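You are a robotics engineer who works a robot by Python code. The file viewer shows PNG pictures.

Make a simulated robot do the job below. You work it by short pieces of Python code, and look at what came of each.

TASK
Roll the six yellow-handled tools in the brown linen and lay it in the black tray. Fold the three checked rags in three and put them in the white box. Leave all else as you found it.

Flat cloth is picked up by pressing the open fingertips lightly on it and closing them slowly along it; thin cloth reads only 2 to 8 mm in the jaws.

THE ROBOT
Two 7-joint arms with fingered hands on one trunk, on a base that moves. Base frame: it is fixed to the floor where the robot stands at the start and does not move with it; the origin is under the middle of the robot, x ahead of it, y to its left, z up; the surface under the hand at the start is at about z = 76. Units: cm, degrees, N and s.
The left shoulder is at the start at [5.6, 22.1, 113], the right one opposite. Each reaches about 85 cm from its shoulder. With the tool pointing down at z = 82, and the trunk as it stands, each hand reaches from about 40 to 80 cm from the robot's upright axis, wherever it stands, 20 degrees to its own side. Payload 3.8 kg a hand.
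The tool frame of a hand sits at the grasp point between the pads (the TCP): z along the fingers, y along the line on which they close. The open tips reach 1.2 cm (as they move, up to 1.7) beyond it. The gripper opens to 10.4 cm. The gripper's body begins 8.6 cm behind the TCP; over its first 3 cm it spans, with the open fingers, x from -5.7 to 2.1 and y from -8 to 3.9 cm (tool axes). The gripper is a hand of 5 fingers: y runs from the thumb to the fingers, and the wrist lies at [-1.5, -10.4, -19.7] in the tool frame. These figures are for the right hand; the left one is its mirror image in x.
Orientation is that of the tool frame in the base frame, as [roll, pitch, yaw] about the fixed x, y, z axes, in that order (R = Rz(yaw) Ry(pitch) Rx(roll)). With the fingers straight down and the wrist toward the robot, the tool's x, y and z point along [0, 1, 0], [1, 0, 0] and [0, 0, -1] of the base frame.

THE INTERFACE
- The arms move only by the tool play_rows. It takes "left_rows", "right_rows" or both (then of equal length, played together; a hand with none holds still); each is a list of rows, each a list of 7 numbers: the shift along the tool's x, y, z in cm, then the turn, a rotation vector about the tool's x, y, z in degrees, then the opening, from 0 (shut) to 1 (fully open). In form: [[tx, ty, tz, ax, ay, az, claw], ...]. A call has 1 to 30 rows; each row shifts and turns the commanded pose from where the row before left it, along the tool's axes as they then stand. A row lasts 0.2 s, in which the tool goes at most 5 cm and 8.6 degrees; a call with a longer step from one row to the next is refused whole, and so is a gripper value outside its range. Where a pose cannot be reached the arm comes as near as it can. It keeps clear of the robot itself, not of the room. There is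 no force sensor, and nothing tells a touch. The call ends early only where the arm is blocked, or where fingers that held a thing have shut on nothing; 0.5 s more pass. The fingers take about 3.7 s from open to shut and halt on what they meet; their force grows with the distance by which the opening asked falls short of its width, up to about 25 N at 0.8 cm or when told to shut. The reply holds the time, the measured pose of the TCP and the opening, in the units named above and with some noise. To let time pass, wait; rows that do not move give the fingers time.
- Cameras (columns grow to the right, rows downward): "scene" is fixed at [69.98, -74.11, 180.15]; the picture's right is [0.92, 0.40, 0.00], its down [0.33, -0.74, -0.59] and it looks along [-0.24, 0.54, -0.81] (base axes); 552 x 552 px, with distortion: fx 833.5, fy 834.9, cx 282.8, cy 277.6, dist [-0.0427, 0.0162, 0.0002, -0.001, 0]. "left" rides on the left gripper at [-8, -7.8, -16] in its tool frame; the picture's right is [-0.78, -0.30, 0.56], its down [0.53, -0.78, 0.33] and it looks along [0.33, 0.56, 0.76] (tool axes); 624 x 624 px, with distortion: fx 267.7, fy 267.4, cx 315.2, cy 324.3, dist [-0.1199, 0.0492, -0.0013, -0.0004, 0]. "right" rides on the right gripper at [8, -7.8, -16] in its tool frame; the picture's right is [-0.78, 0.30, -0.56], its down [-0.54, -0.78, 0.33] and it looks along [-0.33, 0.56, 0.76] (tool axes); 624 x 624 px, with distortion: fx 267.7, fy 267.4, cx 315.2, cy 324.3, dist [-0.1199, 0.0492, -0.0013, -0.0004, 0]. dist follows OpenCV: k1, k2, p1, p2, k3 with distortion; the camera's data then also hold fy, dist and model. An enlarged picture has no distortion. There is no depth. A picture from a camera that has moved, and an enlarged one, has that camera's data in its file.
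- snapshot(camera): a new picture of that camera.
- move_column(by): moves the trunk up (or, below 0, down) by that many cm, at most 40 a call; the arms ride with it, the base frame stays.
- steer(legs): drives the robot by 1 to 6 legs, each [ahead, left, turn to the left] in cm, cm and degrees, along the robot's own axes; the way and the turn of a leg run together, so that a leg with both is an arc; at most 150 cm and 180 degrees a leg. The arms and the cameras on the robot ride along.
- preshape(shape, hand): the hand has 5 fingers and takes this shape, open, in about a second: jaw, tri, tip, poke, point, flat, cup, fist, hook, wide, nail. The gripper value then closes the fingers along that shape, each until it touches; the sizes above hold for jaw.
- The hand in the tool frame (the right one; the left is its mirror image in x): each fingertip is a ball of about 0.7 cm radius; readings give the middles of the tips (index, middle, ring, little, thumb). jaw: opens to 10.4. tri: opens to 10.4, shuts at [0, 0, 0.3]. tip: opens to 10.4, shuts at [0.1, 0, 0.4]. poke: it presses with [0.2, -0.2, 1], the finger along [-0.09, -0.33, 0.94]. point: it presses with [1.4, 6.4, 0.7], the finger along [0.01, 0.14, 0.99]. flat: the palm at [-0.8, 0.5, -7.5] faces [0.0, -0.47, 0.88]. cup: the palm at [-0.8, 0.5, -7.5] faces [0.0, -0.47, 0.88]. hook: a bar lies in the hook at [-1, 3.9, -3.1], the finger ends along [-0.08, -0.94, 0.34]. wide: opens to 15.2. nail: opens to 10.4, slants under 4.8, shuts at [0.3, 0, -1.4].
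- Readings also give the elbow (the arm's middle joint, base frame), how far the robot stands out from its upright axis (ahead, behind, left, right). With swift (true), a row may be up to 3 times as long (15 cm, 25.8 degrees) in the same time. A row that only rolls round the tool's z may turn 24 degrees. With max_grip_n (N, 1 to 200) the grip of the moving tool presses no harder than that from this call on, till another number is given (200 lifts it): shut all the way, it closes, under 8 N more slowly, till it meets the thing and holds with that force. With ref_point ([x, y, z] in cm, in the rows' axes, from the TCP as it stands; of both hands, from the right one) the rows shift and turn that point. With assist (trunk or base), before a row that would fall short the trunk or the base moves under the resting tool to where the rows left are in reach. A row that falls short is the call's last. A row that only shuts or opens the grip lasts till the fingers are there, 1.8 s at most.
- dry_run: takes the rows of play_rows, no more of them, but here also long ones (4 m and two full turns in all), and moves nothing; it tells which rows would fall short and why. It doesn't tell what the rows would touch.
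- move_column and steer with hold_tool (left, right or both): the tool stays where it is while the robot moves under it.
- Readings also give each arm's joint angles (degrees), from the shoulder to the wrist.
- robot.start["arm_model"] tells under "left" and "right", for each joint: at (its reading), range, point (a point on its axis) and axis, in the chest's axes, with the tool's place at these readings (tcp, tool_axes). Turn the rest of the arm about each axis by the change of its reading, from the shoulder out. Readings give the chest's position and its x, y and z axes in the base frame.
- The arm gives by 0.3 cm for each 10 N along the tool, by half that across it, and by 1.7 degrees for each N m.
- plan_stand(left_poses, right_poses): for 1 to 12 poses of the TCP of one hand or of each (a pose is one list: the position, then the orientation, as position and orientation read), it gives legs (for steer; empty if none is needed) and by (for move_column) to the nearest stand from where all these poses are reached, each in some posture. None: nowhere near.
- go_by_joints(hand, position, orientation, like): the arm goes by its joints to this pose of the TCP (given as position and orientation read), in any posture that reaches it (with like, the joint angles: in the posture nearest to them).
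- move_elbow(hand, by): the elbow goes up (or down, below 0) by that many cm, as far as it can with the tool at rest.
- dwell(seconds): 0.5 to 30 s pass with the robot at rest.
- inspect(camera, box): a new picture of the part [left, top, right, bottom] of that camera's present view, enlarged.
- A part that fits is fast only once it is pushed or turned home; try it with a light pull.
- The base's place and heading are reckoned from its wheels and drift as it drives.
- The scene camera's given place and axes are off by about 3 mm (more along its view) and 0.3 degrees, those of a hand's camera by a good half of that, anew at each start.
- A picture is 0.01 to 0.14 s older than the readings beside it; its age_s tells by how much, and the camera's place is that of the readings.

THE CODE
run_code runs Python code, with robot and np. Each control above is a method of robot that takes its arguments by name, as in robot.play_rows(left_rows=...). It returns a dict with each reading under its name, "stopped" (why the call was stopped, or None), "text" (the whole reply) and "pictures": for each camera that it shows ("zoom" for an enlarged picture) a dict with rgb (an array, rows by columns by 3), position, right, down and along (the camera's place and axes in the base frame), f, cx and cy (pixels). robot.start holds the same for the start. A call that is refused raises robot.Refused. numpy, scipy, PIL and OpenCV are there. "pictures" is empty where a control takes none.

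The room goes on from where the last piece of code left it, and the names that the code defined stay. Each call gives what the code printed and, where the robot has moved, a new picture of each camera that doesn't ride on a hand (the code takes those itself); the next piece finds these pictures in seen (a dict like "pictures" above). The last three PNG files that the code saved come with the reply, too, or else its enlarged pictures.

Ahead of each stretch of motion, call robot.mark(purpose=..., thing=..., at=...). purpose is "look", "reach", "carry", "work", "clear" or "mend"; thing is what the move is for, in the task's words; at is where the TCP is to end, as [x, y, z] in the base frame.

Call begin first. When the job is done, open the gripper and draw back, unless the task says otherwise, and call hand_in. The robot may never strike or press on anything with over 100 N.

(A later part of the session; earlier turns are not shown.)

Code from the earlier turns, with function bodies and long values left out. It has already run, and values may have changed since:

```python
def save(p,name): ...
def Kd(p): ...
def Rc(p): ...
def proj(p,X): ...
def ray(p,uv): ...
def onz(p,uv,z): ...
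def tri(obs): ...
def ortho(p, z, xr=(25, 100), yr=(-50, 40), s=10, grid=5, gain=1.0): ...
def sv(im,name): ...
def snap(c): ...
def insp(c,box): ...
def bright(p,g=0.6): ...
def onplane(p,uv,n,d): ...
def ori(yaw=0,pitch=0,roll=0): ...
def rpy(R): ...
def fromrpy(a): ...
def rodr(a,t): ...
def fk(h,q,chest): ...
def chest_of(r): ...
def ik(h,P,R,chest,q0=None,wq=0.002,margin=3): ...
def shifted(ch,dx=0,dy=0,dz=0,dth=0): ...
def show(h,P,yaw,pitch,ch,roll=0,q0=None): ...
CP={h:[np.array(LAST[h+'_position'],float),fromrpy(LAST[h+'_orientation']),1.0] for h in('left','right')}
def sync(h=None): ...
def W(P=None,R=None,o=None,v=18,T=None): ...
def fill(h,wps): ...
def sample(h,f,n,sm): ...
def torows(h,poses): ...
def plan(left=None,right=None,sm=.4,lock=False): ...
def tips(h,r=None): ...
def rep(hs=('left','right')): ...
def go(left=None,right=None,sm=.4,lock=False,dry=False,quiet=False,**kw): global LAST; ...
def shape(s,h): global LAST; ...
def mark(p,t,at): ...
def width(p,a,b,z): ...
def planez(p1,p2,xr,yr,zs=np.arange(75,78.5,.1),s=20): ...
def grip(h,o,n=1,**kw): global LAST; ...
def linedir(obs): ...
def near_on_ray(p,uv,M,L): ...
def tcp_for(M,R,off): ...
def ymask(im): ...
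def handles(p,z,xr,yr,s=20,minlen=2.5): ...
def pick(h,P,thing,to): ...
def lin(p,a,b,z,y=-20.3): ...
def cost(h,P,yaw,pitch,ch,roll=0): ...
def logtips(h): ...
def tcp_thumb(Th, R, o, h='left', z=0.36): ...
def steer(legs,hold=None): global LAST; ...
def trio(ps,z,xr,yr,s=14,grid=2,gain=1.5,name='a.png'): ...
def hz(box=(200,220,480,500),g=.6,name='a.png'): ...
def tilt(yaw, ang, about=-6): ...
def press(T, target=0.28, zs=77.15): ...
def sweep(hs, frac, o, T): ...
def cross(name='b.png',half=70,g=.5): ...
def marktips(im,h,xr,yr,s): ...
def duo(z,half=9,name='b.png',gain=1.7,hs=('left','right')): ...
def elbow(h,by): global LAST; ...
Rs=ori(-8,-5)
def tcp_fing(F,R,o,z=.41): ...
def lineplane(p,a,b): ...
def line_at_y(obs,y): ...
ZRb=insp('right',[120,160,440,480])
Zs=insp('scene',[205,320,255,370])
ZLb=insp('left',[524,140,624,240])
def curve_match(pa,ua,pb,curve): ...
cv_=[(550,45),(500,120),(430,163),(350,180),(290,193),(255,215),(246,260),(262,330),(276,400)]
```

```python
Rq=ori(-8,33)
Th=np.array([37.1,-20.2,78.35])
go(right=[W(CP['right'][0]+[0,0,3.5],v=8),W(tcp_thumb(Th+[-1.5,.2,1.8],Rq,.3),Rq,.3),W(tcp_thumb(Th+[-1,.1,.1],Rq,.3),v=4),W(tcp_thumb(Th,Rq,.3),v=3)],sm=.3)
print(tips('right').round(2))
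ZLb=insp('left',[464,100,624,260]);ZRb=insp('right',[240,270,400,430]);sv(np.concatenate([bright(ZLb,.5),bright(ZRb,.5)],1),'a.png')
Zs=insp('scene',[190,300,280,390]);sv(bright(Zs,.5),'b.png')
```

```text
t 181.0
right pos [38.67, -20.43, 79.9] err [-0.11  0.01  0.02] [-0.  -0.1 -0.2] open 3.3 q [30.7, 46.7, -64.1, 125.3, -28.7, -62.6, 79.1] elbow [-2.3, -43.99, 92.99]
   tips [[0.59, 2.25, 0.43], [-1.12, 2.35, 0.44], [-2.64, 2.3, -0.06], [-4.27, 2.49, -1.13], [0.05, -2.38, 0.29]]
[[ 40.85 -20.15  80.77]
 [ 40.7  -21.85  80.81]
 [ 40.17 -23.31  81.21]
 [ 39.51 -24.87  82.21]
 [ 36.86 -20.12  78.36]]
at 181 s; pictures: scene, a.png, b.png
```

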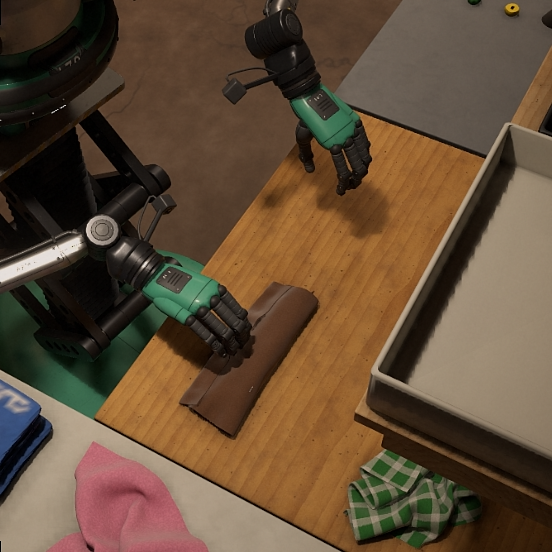

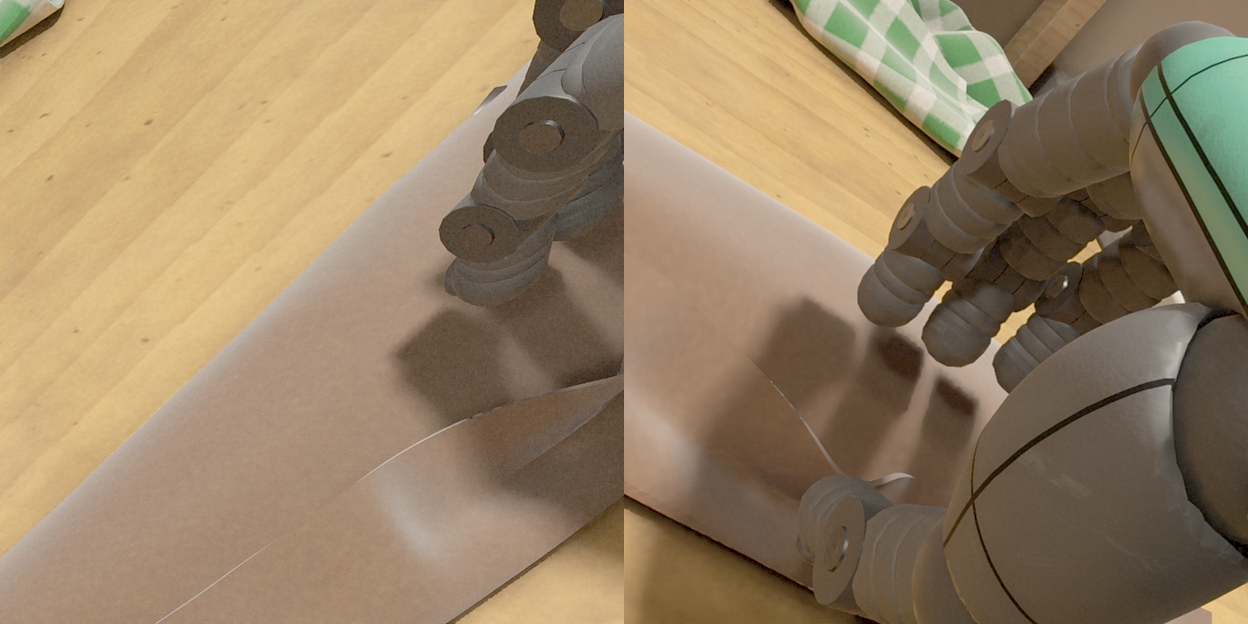

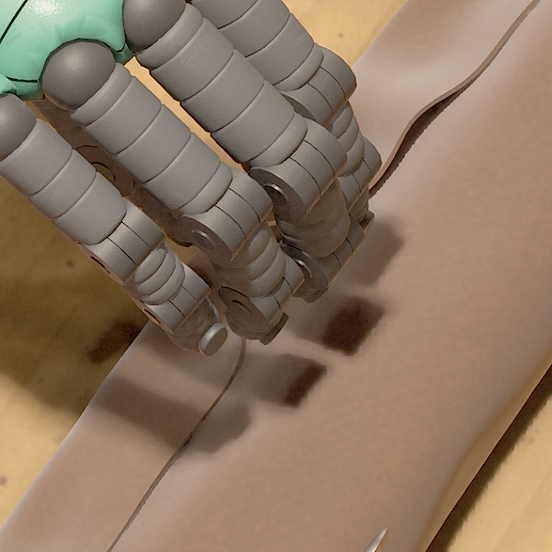

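```python
cl=[(360,480),(410,447),(468,420),(540,397),(620,375)]
for u in((160,395),(190,437),(214,471)): print(curve_match(ZRb,u,ZLb,cl))
print(proj(ZRb,tips('right')[4]))
```

```text
((array([ 39.06, -18.82,  78.56]), [0.01, 0.01]), array([491., 413.]))
((array([ 38.47, -19.58,  78.41]), [0.0, 0.0]), array([550., 394.]))
((array([ 37.94, -20.14,  78.33]), [0.0, 0.0]), array([601., 380.]))
[[219.84050435 515.23415216]]
at 181 s; pictures: none, as the robot has not moved
```

```python
def tcp_idx(h,F,R,o,z=.41): return np.array(F,float)-R@np.array([.58 if h=='right' else -.58,o*5.2+.7,z])
RsL=ori(-27,-4);RsR=ori(11,-4)
mark('mend','brown linen (stroke the folded hem out)',[31,-26,78])
go(right=[W(CP['right'][0]+[-1.2,0,3.5],v=6),W(tcp_idx('right',[40.8,-26,83],RsR,.72),RsR,.72)],left=[W(tcp_idx('left',[42.8,-10,85],RsL,.72),RsL,.72,T=1.8),W(tcp_idx('left',[42.8,-13.8,83],RsL,.72),v=8)])
R5=snap('right');L5=snap('left');S5=snap('scene')
ZLb,ZRb=hz((120,180,440,500),.5)
Zs=insp('scene',[160,270,330,440]);sv(bright(Zs,.5),'b.png')
```

```text
t 184.3
left pos [39.14, -11.3, 83.74] err [ 0.   -0.02  0.02] [-0.1 -0.   0. ] open 7.59 q [72.6, 33.7, -78.8, 116.4, 37.9, -82.9, 67.8] elbow [31.49, 27.1, 101.79]
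   tips [[-0.55, 4.36, 0.38], [1.12, 4.47, 0.38], [2.76, 4.41, -0.01], [4.24, 4.58, -1.42], [0.11, -4.45, 0.29]]
right pos [36.45, -27.37, 83.77] err [-0.14  0.04  0.05] [ 0.1 -0.2  0.2] open 7.2 q [54.9, 58.6, -56.3, 120.7, 52.3, -66.5, 30.7] elbow [0.69, -49.21, 102.01]
   tips [[0.61, 4.45, 0.37], [-1.11, 4.36, 0.41], [-2.79, 4.38, 0.1], [-4.43, 4.58, -1.35], [-0.11, -4.43, 0.31]]
at 184 s; pictures: scene, a.png, b.png
```

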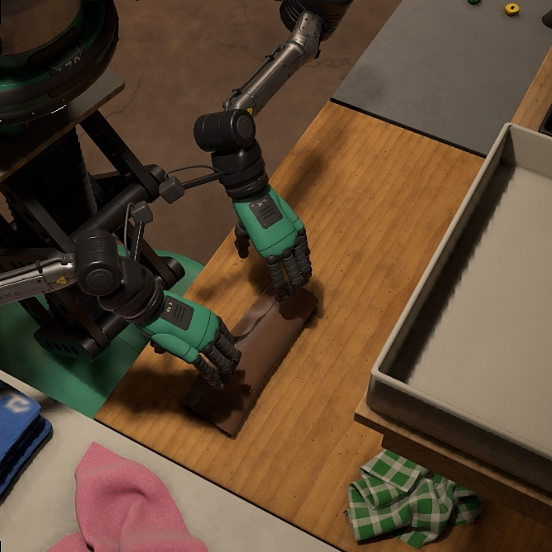

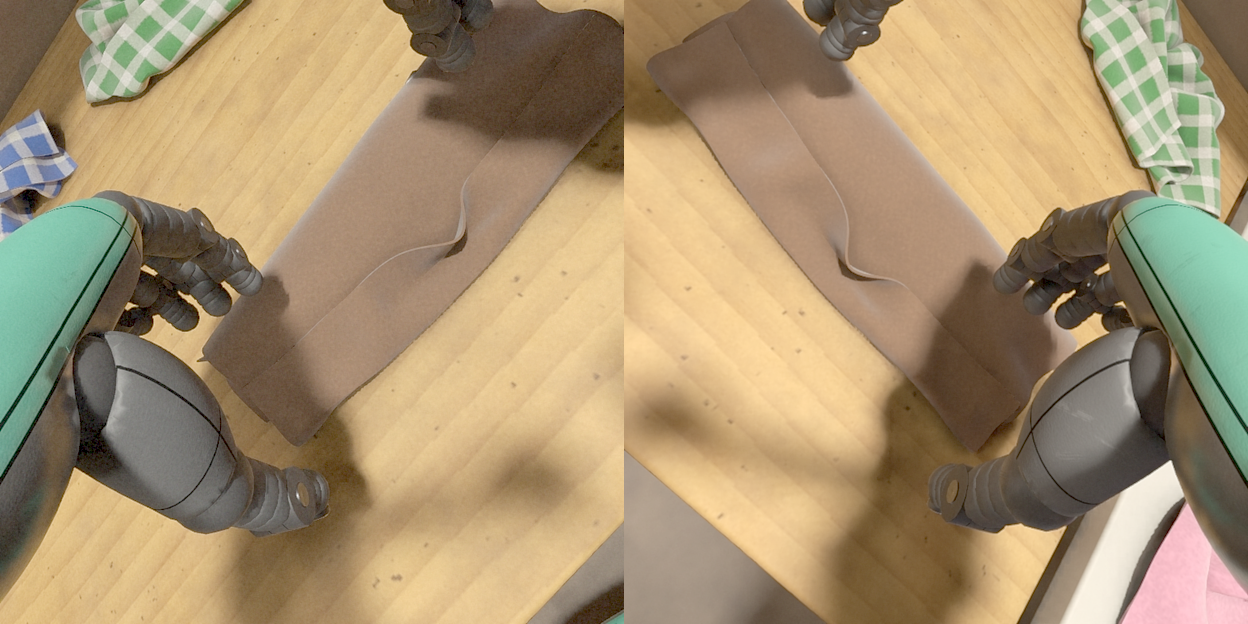

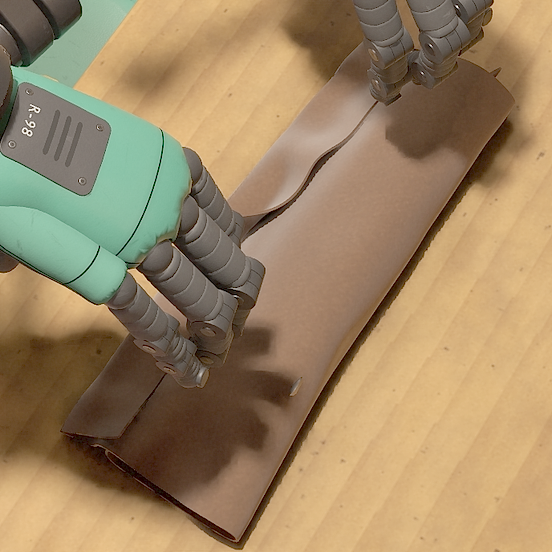

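```python
cl=[(235,392),(270,367),(300,337),(350,294),(390,258),(420,248),(455,241),(464,225),(463,200),(470,175),(500,138),(540,80),(585,25)]
for u in((104,25),(130,70),(170,125),(205,175),(222,215),(222,255),(240,276),(280,282),(320,325),(360,365),(398,398)): print(curve_match(ZRb,u,ZLb,cl))
ca=[(300,446),(345,398),(400,352),(460,297),(520,228),(570,160),(622,108)]
for u in((26,75),(80,142),(125,200),(190,285),(255,350),(310,410)): print('apex',curve_match(ZRb,u,ZLb,ca))
```

```text
((array([ 31.4 , -18.31,  95.64]), [0.0, 0.0]), array([553.,  64.]))
((array([54.42, -2.38, 59.08]), [0.0, 0.0]), array([242., 387.]))
((array([ 32.12, -18.88,  93.93]), [0.0, 0.0]), array([528.,  98.]))
((array([ 32.69, -19.42,  92.57]), [0.0, 0.0]), array([519., 110.]))
((array([ 52.92, -16.24,  53.46]), [0.0, 0.0]), array([351., 293.]))
((array([ 39.02, -19.95,  76.74]), [0.01, 0.01]), array([432., 246.]))
((array([ 37.55, -21.25,  79.53]), [0.01, 0.01]), array([464., 213.]))
((array([ 20.51, -19.36, 115.83]), [0.01, 0.01]), array([263., 372.]))
((array([ 23.67, -18.64, 109.79]), [0.0, 0.0]), array([235., 392.]))
((array([ 35.41, -26.2 ,  85.43]), [0.02, 0.02]), array([585.,  25.]))
((array([ 25.32, -17.63, 106.8 ]), [0.15, 0.15]), array([235., 392.]))
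apex ((array([ 31.36, -17.34,  93.66]), [0.0, 0.0]), array([519., 229.]))
apex ((array([ 31.66, -17.92,  92.54]), [0.0, 0.0]), array([529., 215.]))
apex ((array([ 32.11, -18.55,  90.86]), [0.0, 0.0]), array([532., 212.]))
apex ((array([ 33.51, -20.26,  85.78]), [0.0, 0.0]), array([532., 212.]))
apex ((array([ 33.19, -22.93,  86.02]), [0.01, 0.01]), array([601., 129.]))
apex ((array([ 34.8 , -27.45,  79.53]), [0.17, 0.17]), array([622., 108.]))
at 184 s; pictures: none, as the robot has not moved
```

```python
print('L hem',line_at_y([(ZLb,(300,337),(350,294)),(Zs,(377,102),(345,143))],-13.8))
print('R hem',line_at_y([(ZRb,(320,325),(398,398)),(Zs,(166,372),(120,436))],-26.5))
print('R apex',line_at_y([(ZRb,(255,350),(345,448)),(Zs,(130,332),(65,428))],-27))
print('L apex',line_at_y([(ZLb,(345,398),(460,297)),(Zs,(330,80),(232,195))],-14))
```

```text
L hem [40.83 78.9 ]
R hem [38.76 78.8 ]
R apex [35.81 77.42]
L apex [37.48 77.22]
at 184 s; pictures: none, as the robot has not moved
```

```python
prof=[(1.4,79.75),(.3,79.2),(-1.2,78.5),(-2.5,77.75),(-3.6,77.3),(-6.6,77.2)]
wl=[W(tcp_idx('left',[40.95+d,-13.8-.13*d,z],RsL,.72),v=3.2) for d,z in prof]
wr=[W(tcp_idx('right',[38.9+d,-26-.13*d,z],RsR,.72),v=3.2) for d,z in prof]
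go(left=wl,right=wr,lock=True,dry=True)
go(left=wl,right=wr,lock=True,sm=.3)
ZLb,ZRb=hz((120,130,440,450),.5)
Zs=insp('scene',[150,270,320,440]);sv(bright(Zs,.5),'b.png')
```

```text
21 rows; every row is in reach
left fingertips at the last pose, as now bent (base frame): [[34.3, -12.9, 77.3], [35.1, -11.4, 77.3], [35.9, -9.9, 77.7], [36.8, -8.7, 79.0], [26.7, -8.3, 78.0]]
right fingertips at the last pose, as now bent (base frame): [[32.1, -25.2, 77.3], [32.4, -26.8, 77.3], [32.8, -28.5, 77.6], [33.4, -29.9, 79.0], [23.5, -27.5, 78.0]]
t 189.0
left pos [30.72, -10.44, 77.91] err [ 0.03 -0.01 -0.01] [-0.1 -0.   0. ] open 7.65 q [63.8, 33.3, -86.7, 125.1, 24.1, -86.1, 78.2] elbow [29.4, 27.39, 98.12]
   tips [[-0.66, 4.45, 0.43], [1.12, 4.47, 0.38], [2.76, 4.41, -0.01], [4.24, 4.58, -1.42], [0.11, -4.45, 0.29]]
right pos [27.97, -26.57, 77.93] err [-0.12 -0.02  0.01] [ 0.  -0.2  0.2] open 7.23 q [42.5, 70.8, -60.9, 133.2, 39.2, -56.3, 41.0] elbow [-5.6, -50.69, 103.7]
   tips [[0.61, 4.45, 0.37], [-1.11, 4.36, 0.41], [-2.84, 4.46, 0.09], [-4.43, 4.58, -1.35], [-0.11, -4.43, 0.31]]
at 189 s; pictures: scene, a.png, b.png
```

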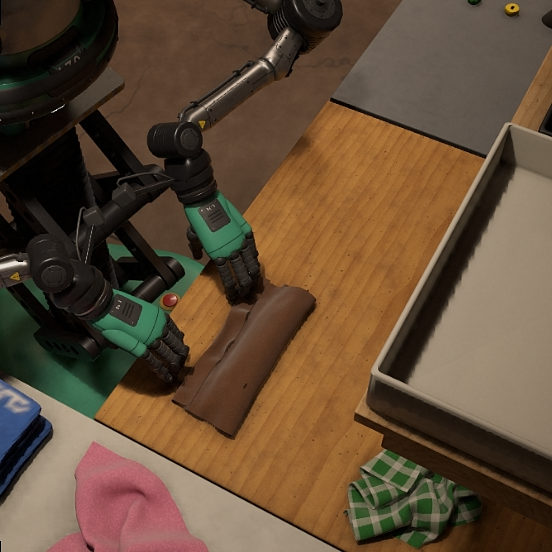

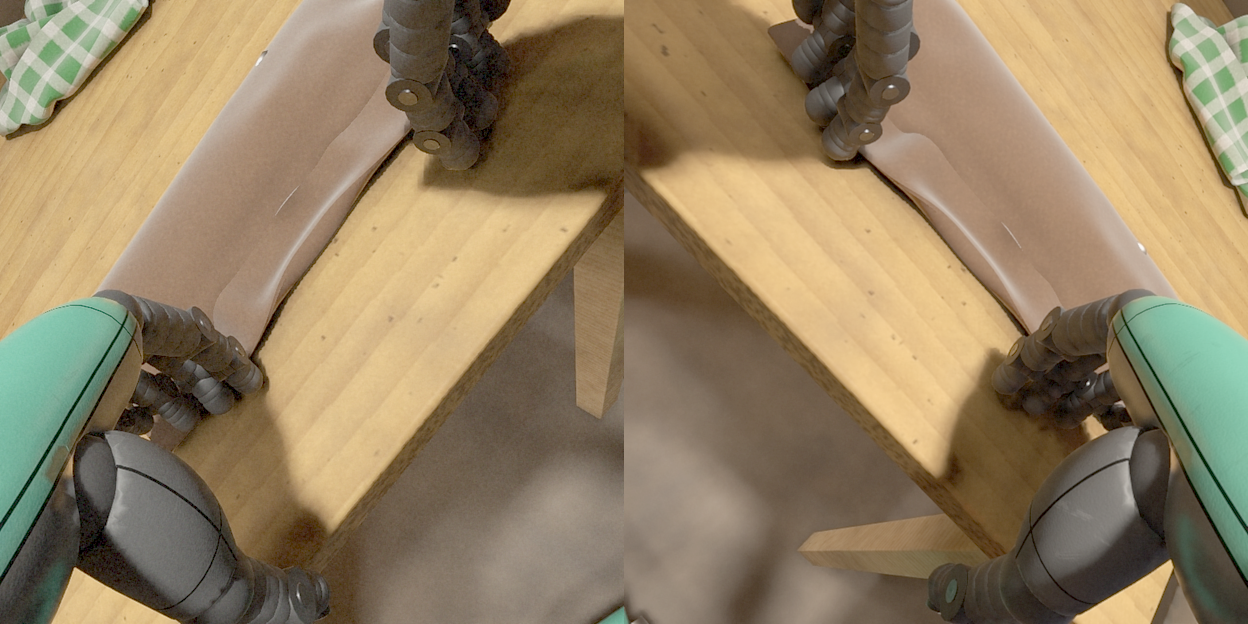

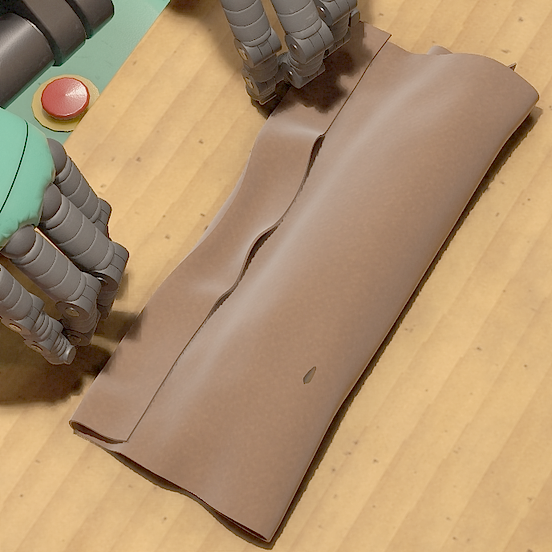

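```python
Rg=ori(-7,-3)
mark('reach','brown linen with the tools (middle of the bundle)',[41.5,-19.3,78])
go(left=[W(CP['left'][0]+[-.5,0,5],v=8),W([42,5,87],ori(-25,5),.5)],right=[W(CP['right'][0]+[-.3,0,5],v=8),W([36,-24,84],ori(0,-3),T=.6),W([41.2,-19.2,83.5],Rg,.9)])
R5=snap('right');L5=snap('left');S5=snap('scene')
trio([L5,R5,S5],77.6,(30,52),(-36,-4),16,2,1.6,'b.png')
ZLb=insp('left',[404,130,624,350]);sv(bright(ZLb,.5),'a.png')
Zs=insp('scene',[160,270,330,440]);sv(bright(Zs,.5),'c.png')
```

```text
t 191.8
left pos [42.05, 5.06, 87.01] err [0.05 0.06 0.01] [-0.   0.2 -0. ] open 5.22 q [68.7, 72.0, -73.4, 136.6, 38.3, -65.0, 62.6] elbow [22.4, 43.11, 107.8]
   tips [[-0.58, 3.32, 0.4], [1.06, 3.32, 0.41], [2.79, 3.3, 0.02], [4.17, 3.64, -1.14], [-0.06, -3.38, 0.29]]
right pos [41.08, -19.23, 83.56] err [-0.12 -0.03  0.06] [ 0.1 -0.  -0.1] open 9.18 q [58.7, 36.6, -61.7, 113.6, 32.8, -84.0, 55.8] elbow [9.0, -42.8, 97.8]
   tips [[0.6, 5.5, 0.4], [-1.08, 5.36, 0.46], [-2.76, 5.25, 0.06], [-4.26, 5.42, -1.7], [-0.04, -5.45, 0.33]]
at 192 s; pictures: scene, b.png, a.png, c.png
```

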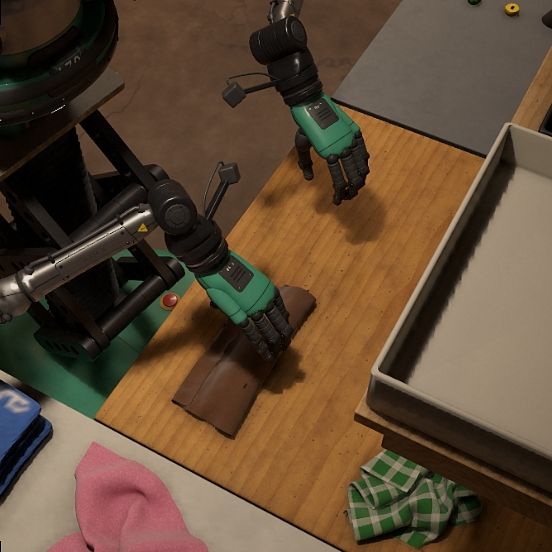

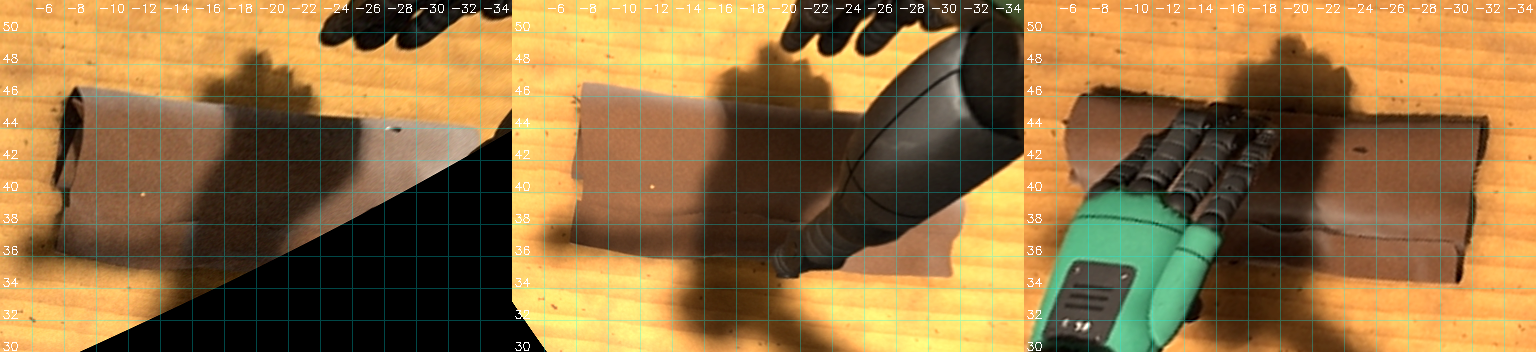

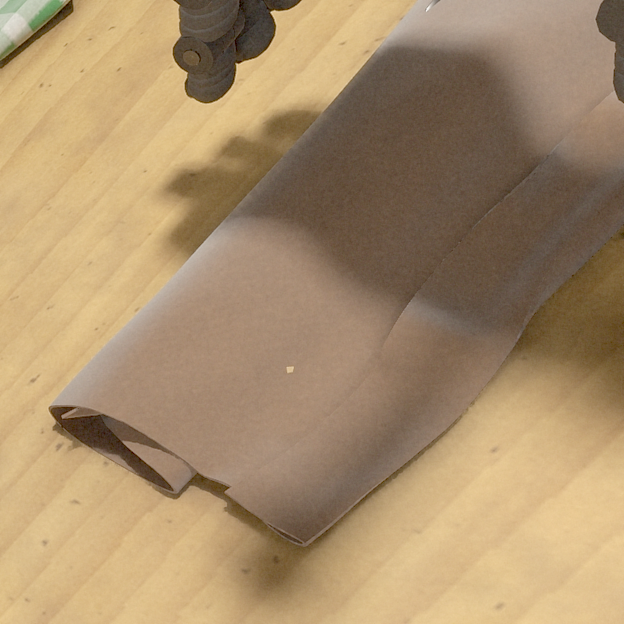

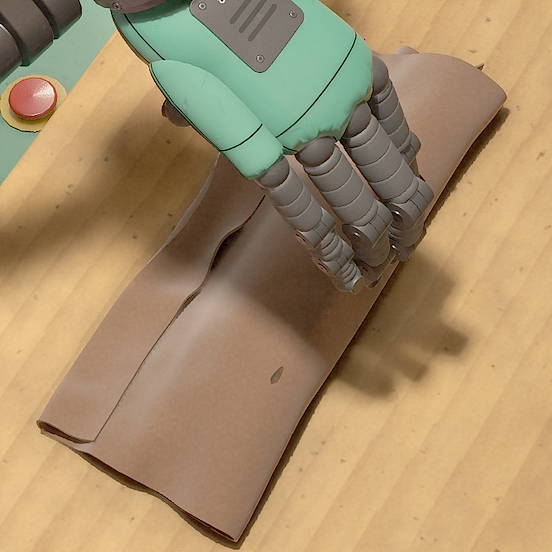

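```python
mark('mend','brown linen (pinch the folded hem and open it)',[35,-19.3,78])
Th=np.array([34.6,-18.7,77.3])
def tw(Th,ang,D,v=3,T=None,yaw=-7):
    o=max(0,(D-1.4)/10.4);R=ori(yaw,ang);return W(tcp_thumb(Th,R,o),R,o,v=v,T=T)
go(right=[tw(Th+[0,0,2.5],20.4,5.5,v=10),tw(Th,20.4,5.5)],sm=.3,quiet=True)
print(tips('right').round(2))
go(right=[tw(Th,17.5,4.0,T=.9),tw(Th,27,3.1,T=.7)],sm=.2)
print(tips('right').round(2))
ZLb=insp('left',[464,130,624,290]);ZRb=insp('right',[220,250,420,450]);sv(np.concatenate([bright(ZLb,.5),bright(ZRb,.5)],1),'a.png')
Zs=insp('scene',[160,270,330,440]);sv(bright(Zs,.5),'c.png')
```

```text
[[ 39.57 -18.73  79.17]
 [ 39.49 -20.42  79.25]
 [ 39.24 -22.13  79.59]
 [ 38.69 -23.58  80.81]
 [ 34.38 -18.68  77.37]]
t 197.4
right pos [35.62, -18.86, 78.4] err [-0.19 -0.01  0.08] [ 0.3 -0.  -0. ] open 1.86 q [38.3, 49.5, -74.3, 128.6, -22.5, -67.7, 81.8] elbow [-0.9, -45.39, 94.9]
   tips [[0.67, 1.24, 0.34], [-1.07, 1.75, 0.42], [-2.85, 1.63, -0.04], [-4.29, 1.84, -1.25], [0.14, -1.0, 0.09]]
[[ 36.95 -18.35  78.66]
 [ 37.23 -20.14  78.81]
 [ 36.7  -21.87  79.16]
 [ 36.16 -23.26  80.33]
 [ 34.79 -18.61  77.87]]
at 197 s; pictures: scene, a.png, c.png
```

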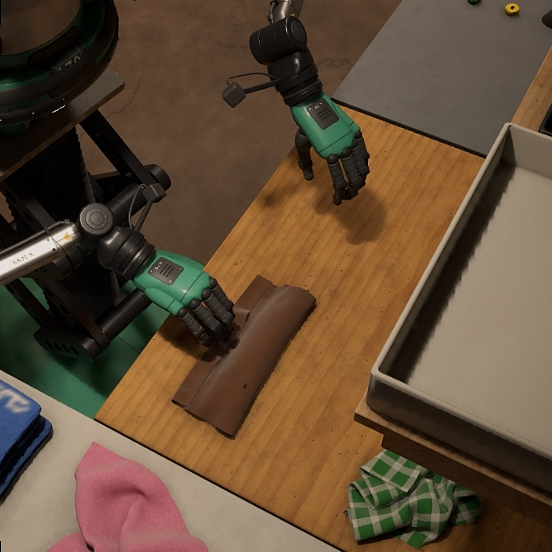

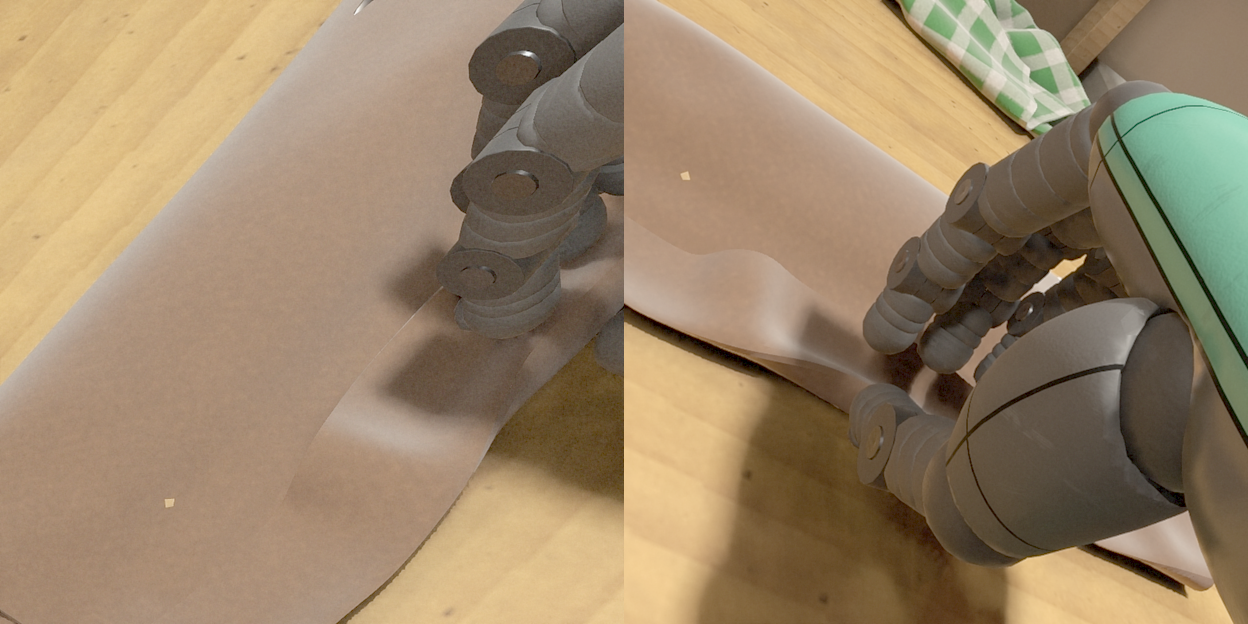

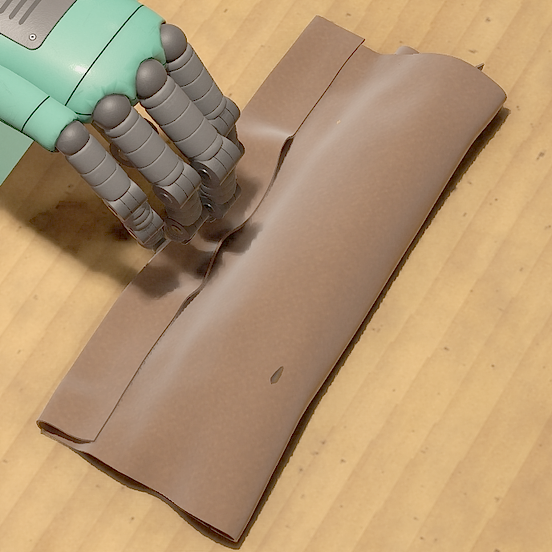

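```python
Th=np.array([35.0,-18.7,77.0])
go(right=[tw(Th,27,3.0,T=.5),tw(Th+[.2,0,0],27,1.4,T=1.0)],sm=.2,quiet=True)
grip('right',0,2)
go(right=[W(CP['right'][0]+[1.0,-.1,4.2],v=4)],sm=.2)
ZLb=insp('left',[404,110,624,330]);ZRb=insp('right',[100,180,420,500]);sv(np.concatenate([bright(ZLb,.5),bright(ZRb,.5)],1),'a.png')
Zs=insp('scene',[160,270,330,440]);sv(bright(Zs,.5),'c.png')
```

```text
right pos [35.53, -18.82, 77.65] err [-0.13 -0.06  0.01] [ 0.3 -0.  -0. ] open 0.0 q [37.5, 49.3, -74.6, 127.7, -23.7, -67.1, 82.4] elbow [-1.09, -45.2, 94.71]
   tips [[0.67, 0.27, 0.28], [-1.21, 0.14, 0.32], [-2.83, -0.03, 0.04], [-4.2, 0.16, -1.18], [-0.25, 0.25, 0.28]]
t 202.8
right pos [36.49, -18.89, 81.88] err [-0.17 -0.03  0.04] [ 0.3 -0.  -0. ] open 0.0 q [40.6, 49.5, -71.0, 132.0, -16.5, -70.3, 77.4] elbow [-0.08, -45.59, 95.49]
   tips [[0.73, 0.19, 0.45], [-1.29, 0.3, 0.5], [-2.82, 0.32, -0.01], [-4.23, 0.53, -1.19], [-0.22, -0.54, 0.2]]
at 203 s; pictures: scene, a.png, c.png
```

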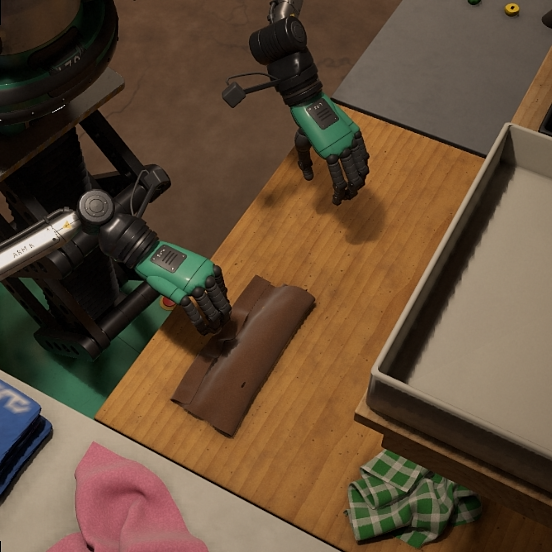

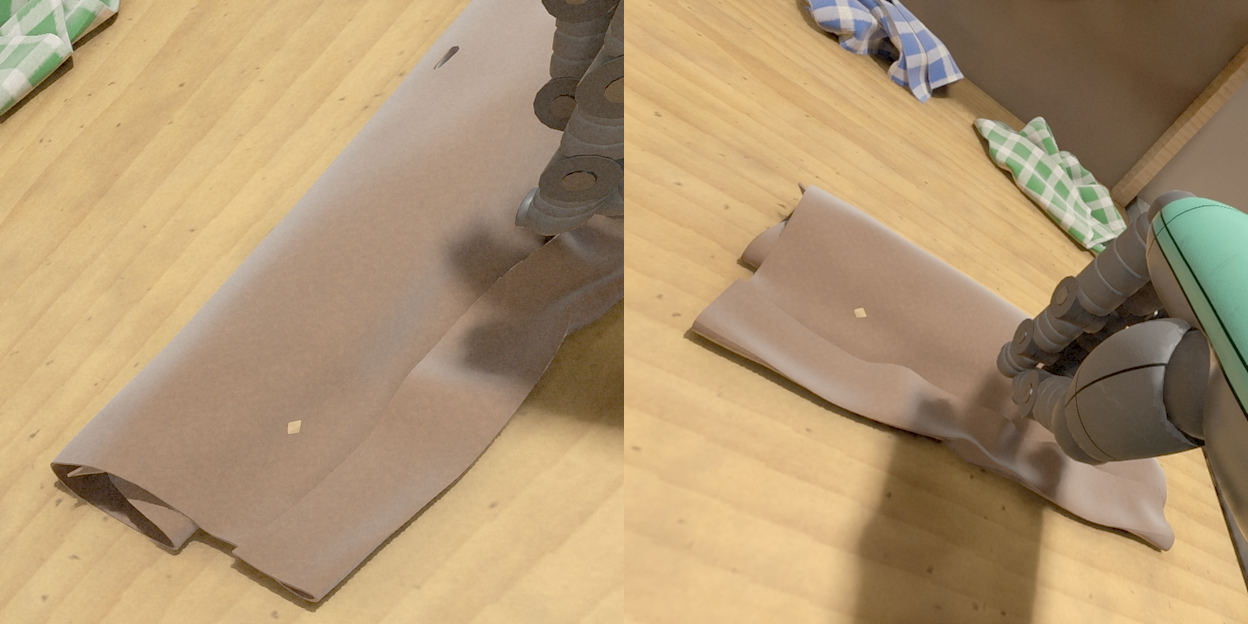

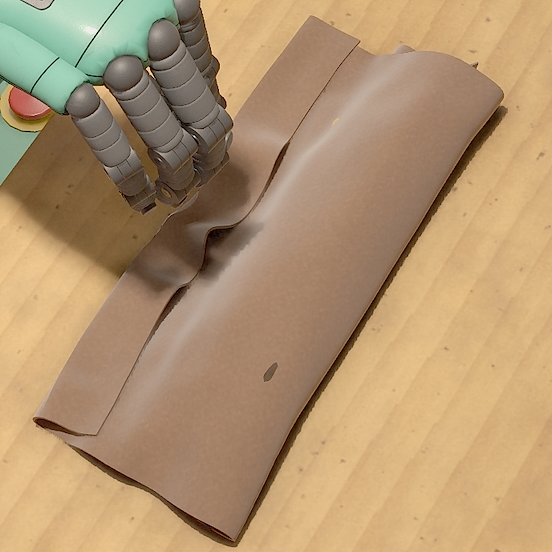

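```python
Zs=insp('scene',[200,320,250,370]);ZRb=insp('right',[280,370,380,470]);ZLb=insp('left',[534,150,624,240])
sv(np.concatenate([bright(ZLb,.45),bright(ZRb,.45)],1),'a.png');sv(bright(Zs,.45),'c.png')
```

```text
at 203 s; pictures: a.png, c.png
```

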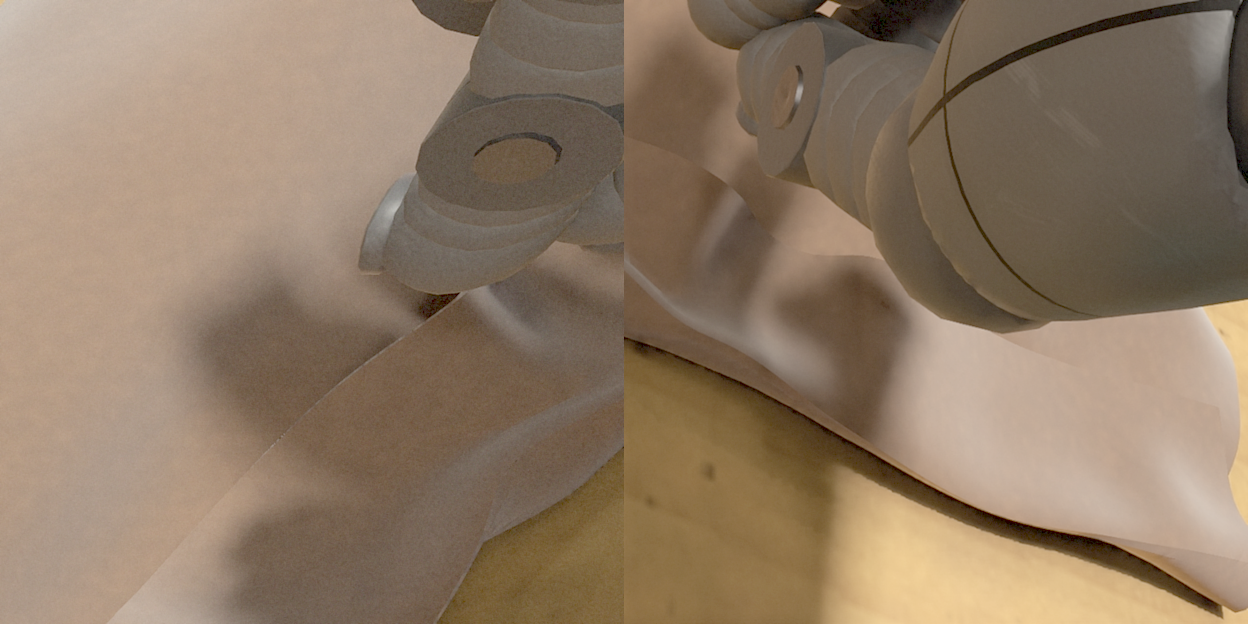

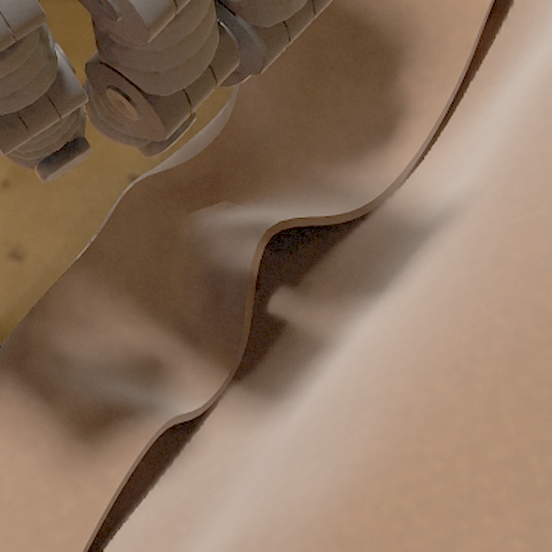

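```python
print(tri([(Zs,(268,238)),(ZLb,(470,288))]),tri([(Zs,(268,238)),(ZRb,(105,185))]),tri([(Zs,(232,378)),(ZRb,(175,250))]),tri([(Zs,(175,422)),(ZRb,(245,257))]))
for z in (77,77.5,78,78.5): print(z,onz(Zs,(268,238),z).round(2),onz(Zs,(372,205),z).round(2),onz(Zs,(232,378),z).round(2),onz(Zs,(130,183),z).round(2))
print('apex',line_at_y([(ZRb,(150,390),(330,490)),(Zs,(120,200),(2,342))],-22))
```

```text
(array([ 36.9 , -20.26,  78.43]), [0.25, 0.25]) (array([ 37.  , -20.18,  78.25]), [0.13, 0.13]) (array([ 37.18, -21.94,  77.49]), [0.23, 0.23]) (array([ 37.03, -22.96,  77.95]), [0.1, 0.1])
77 [ 36.68 -19.42  77.  ] [ 37.71 -18.41  77.  ] [ 37.19 -21.53  77.  ] [ 34.64 -19.39  77.  ]
77.5 [ 36.84 -19.68  77.5 ] [ 37.87 -18.68  77.5 ] [ 37.35 -21.78  77.5 ] [ 34.81 -19.65  77.5 ]
78 [ 37.   -19.95  78.  ] [ 38.02 -18.95  78.  ] [ 37.51 -22.03  78.  ] [ 34.98 -19.92  78.  ]
78.5 [ 37.16 -20.22  78.5 ] [ 38.18 -19.22  78.5 ] [ 37.67 -22.29  78.5 ] [ 35.15 -20.18  78.5 ]
apex [34.48 77.56]
at 203 s; pictures: none, as the robot has not moved
```

```python
Rq=ori(83,0)
go(right=[W([36.5,-20.2,84],Rq)],dry=True)
shape('tip','right')
go(right=[W([36.4,-20.3,84],ori(20,15),.8),W([36.6,-20.3,81.5],Rq,.32)])
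print(tips('right').round(2))
Zs=insp('scene',[180,300,270,390]);ZRb=insp('right',[240,290,420,470]);ZLb=insp('left',[504,130,624,250])
sv(np.concatenate([bright(ZLb,.45),bright(ZRb,.45)],1),'a.png');sv(bright(Zs,.45),'c.png')
```

```text
15 rows; every row is in reach
right fingertips at the last pose, as now bent (base frame): [[35.7, -20.0, 83.7], [37.6, -20.1, 83.7], [39.1, -20.3, 84.1], [40.7, -20.2, 85.3], [36.5, -20.8, 83.9]]
right tip 9.6 [[0.29, 5.29, 0.42], [-0.83, -0.36, -4.5], [-2.37, -0.84, -5.17], [-3.57, -0.81, -5.83], [-0.14, -5.69, 0.19]]
t 207.9
right pos [36.46, -20.37, 81.54] err [-0.14 -0.07  0.04] [0.1 0.1 0.2] open 4.05 q [76.1, 47.8, -79.6, 98.2, 104.5, -62.4, -57.6] elbow [8.2, -47.11, 104.81]
   tips [[-0.02, 2.87, 0.4], [-0.91, -0.39, -4.69], [-2.54, -0.72, -5.43], [-3.6, -0.76, -6.21], [-0.02, -2.51, 0.29]]
[[ 36.82 -17.52  81.14]
 [ 37.32 -20.87  86.23]
 [ 38.91 -21.4   86.96]
 [ 39.95 -21.56  87.74]
 [ 36.18 -22.86  81.25]]
at 208 s; pictures: scene, a.png, c.png
```

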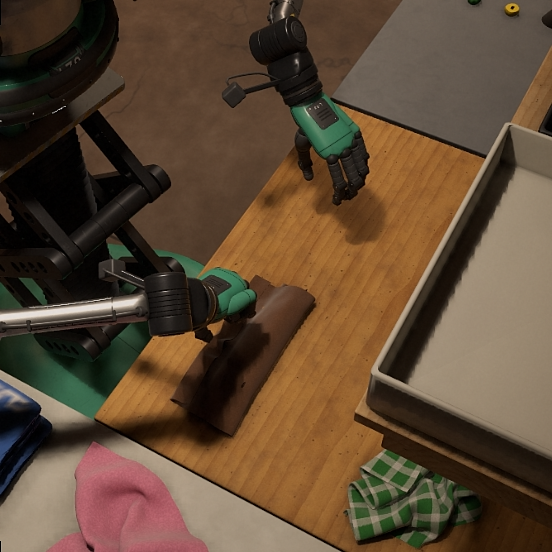

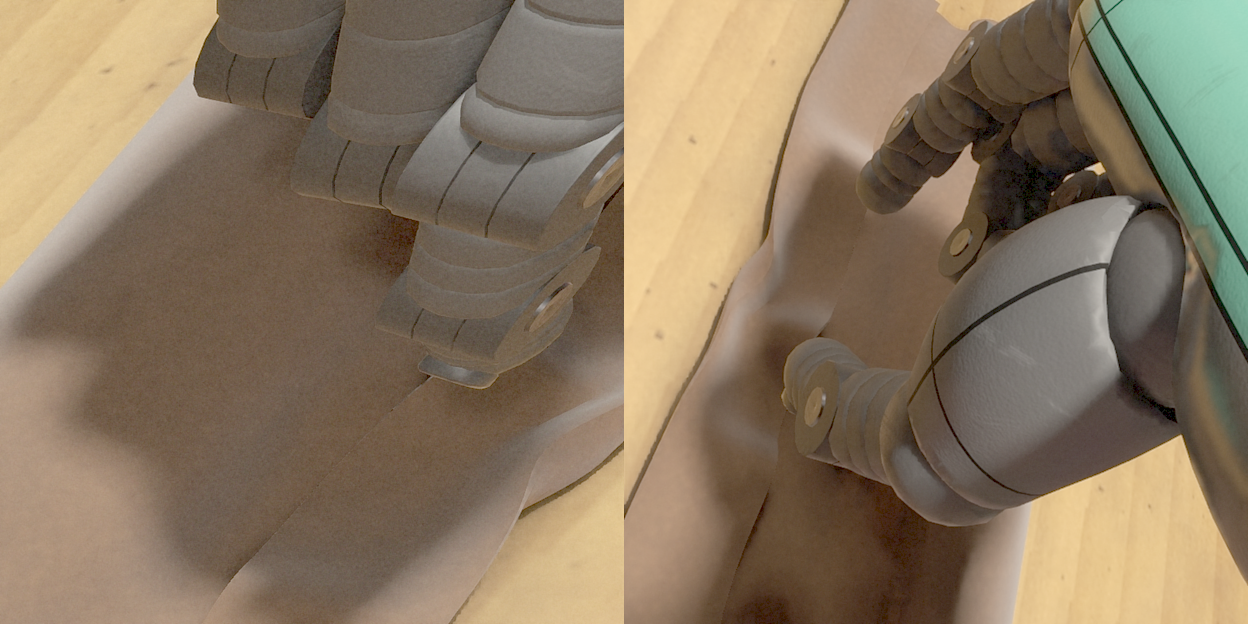

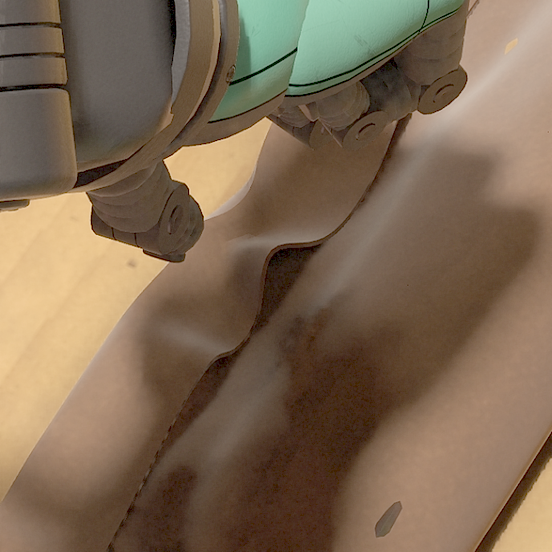

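```python
Rq=ori(80,.8)
go(right=[W([36.7,-20.35,77.75],Rq,v=4)],sm=.2)
print(tips('right').round(2)[[0,4]])
go(right=[W(o=.12,T=1.3)],sm=0)
ZRb=insp('right',[240,270,420,450]);ZLb=insp('left',[504,150,624,270])
sv(np.concatenate([bright(ZLb,.45),bright(ZRb,.45)],1),'a.png')
```

```text
t 209.7
right pos [36.56, -20.41, 77.86] err [-0.14 -0.06  0.11] [-0.2 -0.1  0.1] open 3.42 q [72.8, 47.3, -81.8, 96.2, 102.6, -56.8, -58.0] elbow [7.9, -46.81, 103.68]
   tips [[0.01, 2.46, 0.45], [-0.91, -0.39, -4.69], [-2.54, -0.72, -5.43], [-3.6, -0.76, -6.21], [0.02, -2.46, 0.26]]
[[ 36.97 -17.98  77.44]
 [ 36.12 -22.83  77.57]]
t 212.1
right pos [36.58, -20.41, 77.83] err [-0.12 -0.06  0.08] [-0.2 -0.1 -0. ] open 1.14 q [72.8, 47.3, -81.8, 96.1, 102.6, -56.8, -58.0] elbow [7.9, -46.81, 103.68]
   tips [[0.07, 1.25, 0.37], [-0.76, -0.45, -4.86], [-2.45, -0.69, -5.6], [-3.6, -0.79, -6.33], [-0.01, -1.35, 0.19]]
at 212 s; pictures: scene, a.png
```

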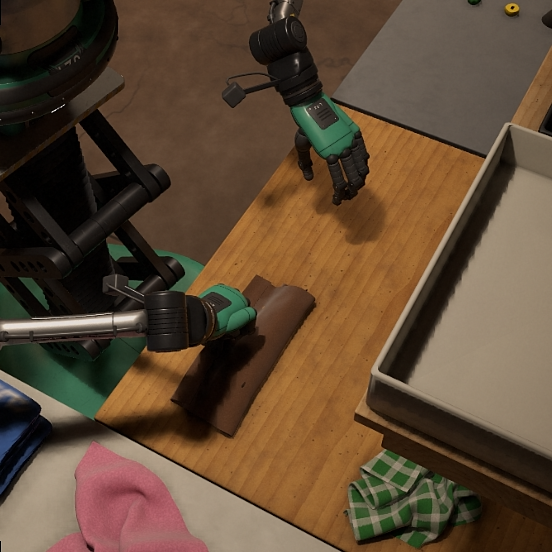

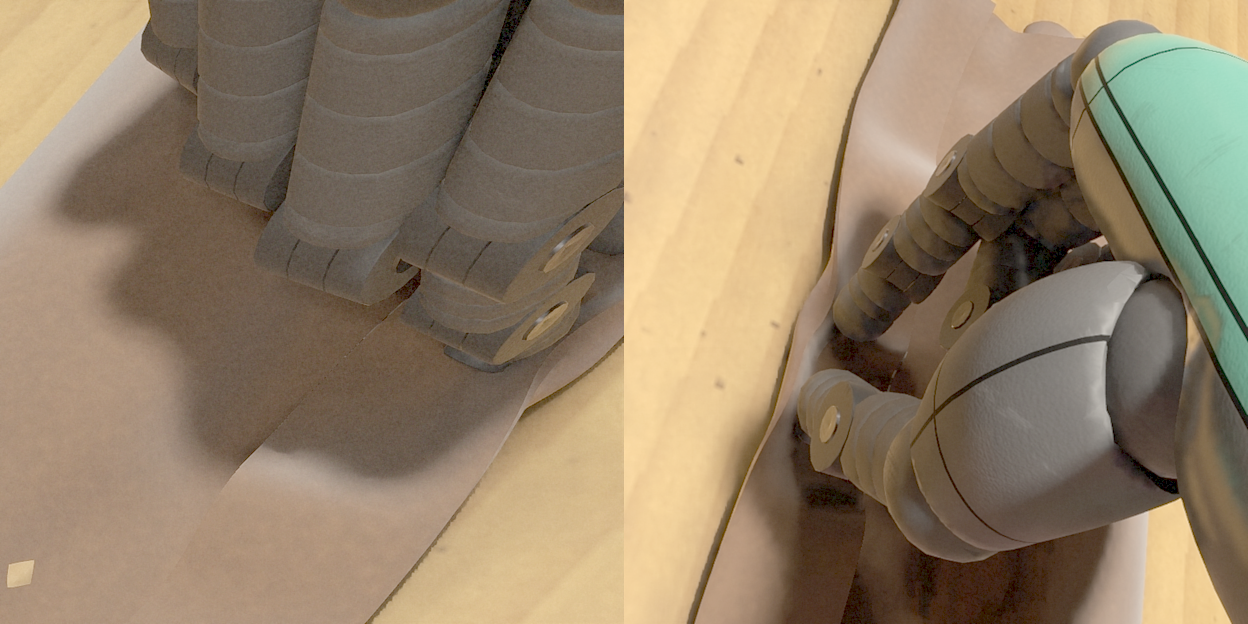

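```python
go(right=[W(CP['right'][0]+[.3,-.05,-.3],o=0,T=.9)],sm=0,quiet=True)
grip('right',0,2)
go(right=[W(CP['right'][0]+[-.5,.05,2.3],v=3)],sm=.2)
ZRb=insp('right',[220,250,440,470]);ZLb=insp('left',[484,130,624,270])
sv(np.concatenate([bright(ZLb,.45),bright(ZRb,.45)],1),'a.png')
Zs=insp('scene',[170,290,290,410]);sv(bright(Zs,.45),'c.png')
```

```text
right pos [36.84, -20.43, 77.48] err [-0.16 -0.03  0.03] [-0.2 -0.1 -0. ] open 0.51 q [72.5, 46.7, -81.8, 95.0, 102.7, -56.8, -58.6] elbow [8.1, -46.59, 103.6]
   tips [[0.22, 0.38, 0.21], [-0.81, -0.4, -5.79], [-2.61, -0.51, -6.43], [-3.67, -0.59, -7.14], [-0.13, -0.41, 0.07]]
STOPPED stopped in row 5 (right hand): the held thing left the tool; the commanded pose is now the measured one clock: 216.0
left_position: [42.03, 5.04, 87.0]
left_orientation: [175.2, 0.1, 65.0]
left_opening: 5.22
left_shape: jaw
left_fingertips: [[-0.58, 3.32, 0.4], [1.06, 3.32, 0.41], [2.79, 3.3, 0.02], [4.17, 3.64, -1.14], [-0.06, -3.38, 0.29]]
left_joint angles: [68.5, 71.9, -73.6, 136.5, 38.1, -64.9, 62.6]
left_elbow: [22.4, 43.11, 107.79]
right_position: [36.39, -20.43, 79.78]
right_orientation: [179.4, 0.1, 170.0]
right_opening: 0.0
right_shape: tip
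right_fingertips: [[0.19, 0.4, 0.36], [-0.85, -0.44, -4.89], [-2.48, -0.58, -5.65], [-3.55, -0.91, -6.34], [-0.11, -0.35, 0.38]]
right_joint angles: [74.0, 48.4, -80.6, 98.3, 102.8, -58.4, -56.1]
right_elbow: [7.6, -47.22, 104.39]
right joints allow a turn about the tool's z of: [190.0, -140.0]
trunk travel left (down, up): [-21.0, 24.6]
robot x, y, heading: [-5.9, -0.33, -14.7]
stands out: [54.0, 37.0, 56.0, 49.0]
chest position: [-4.29, -0.47, 113.71]
chest axes: [[0.9533, -0.2568, -0.1589], [0.2601, 0.9656, 0.0], [0.1534, -0.0413, 0.9873]]
stopped in row 5 (right hand): the held thing left the tool; the commanded pose is now the measured one
at 216 s; pictures: scene, a.png, c.png
```

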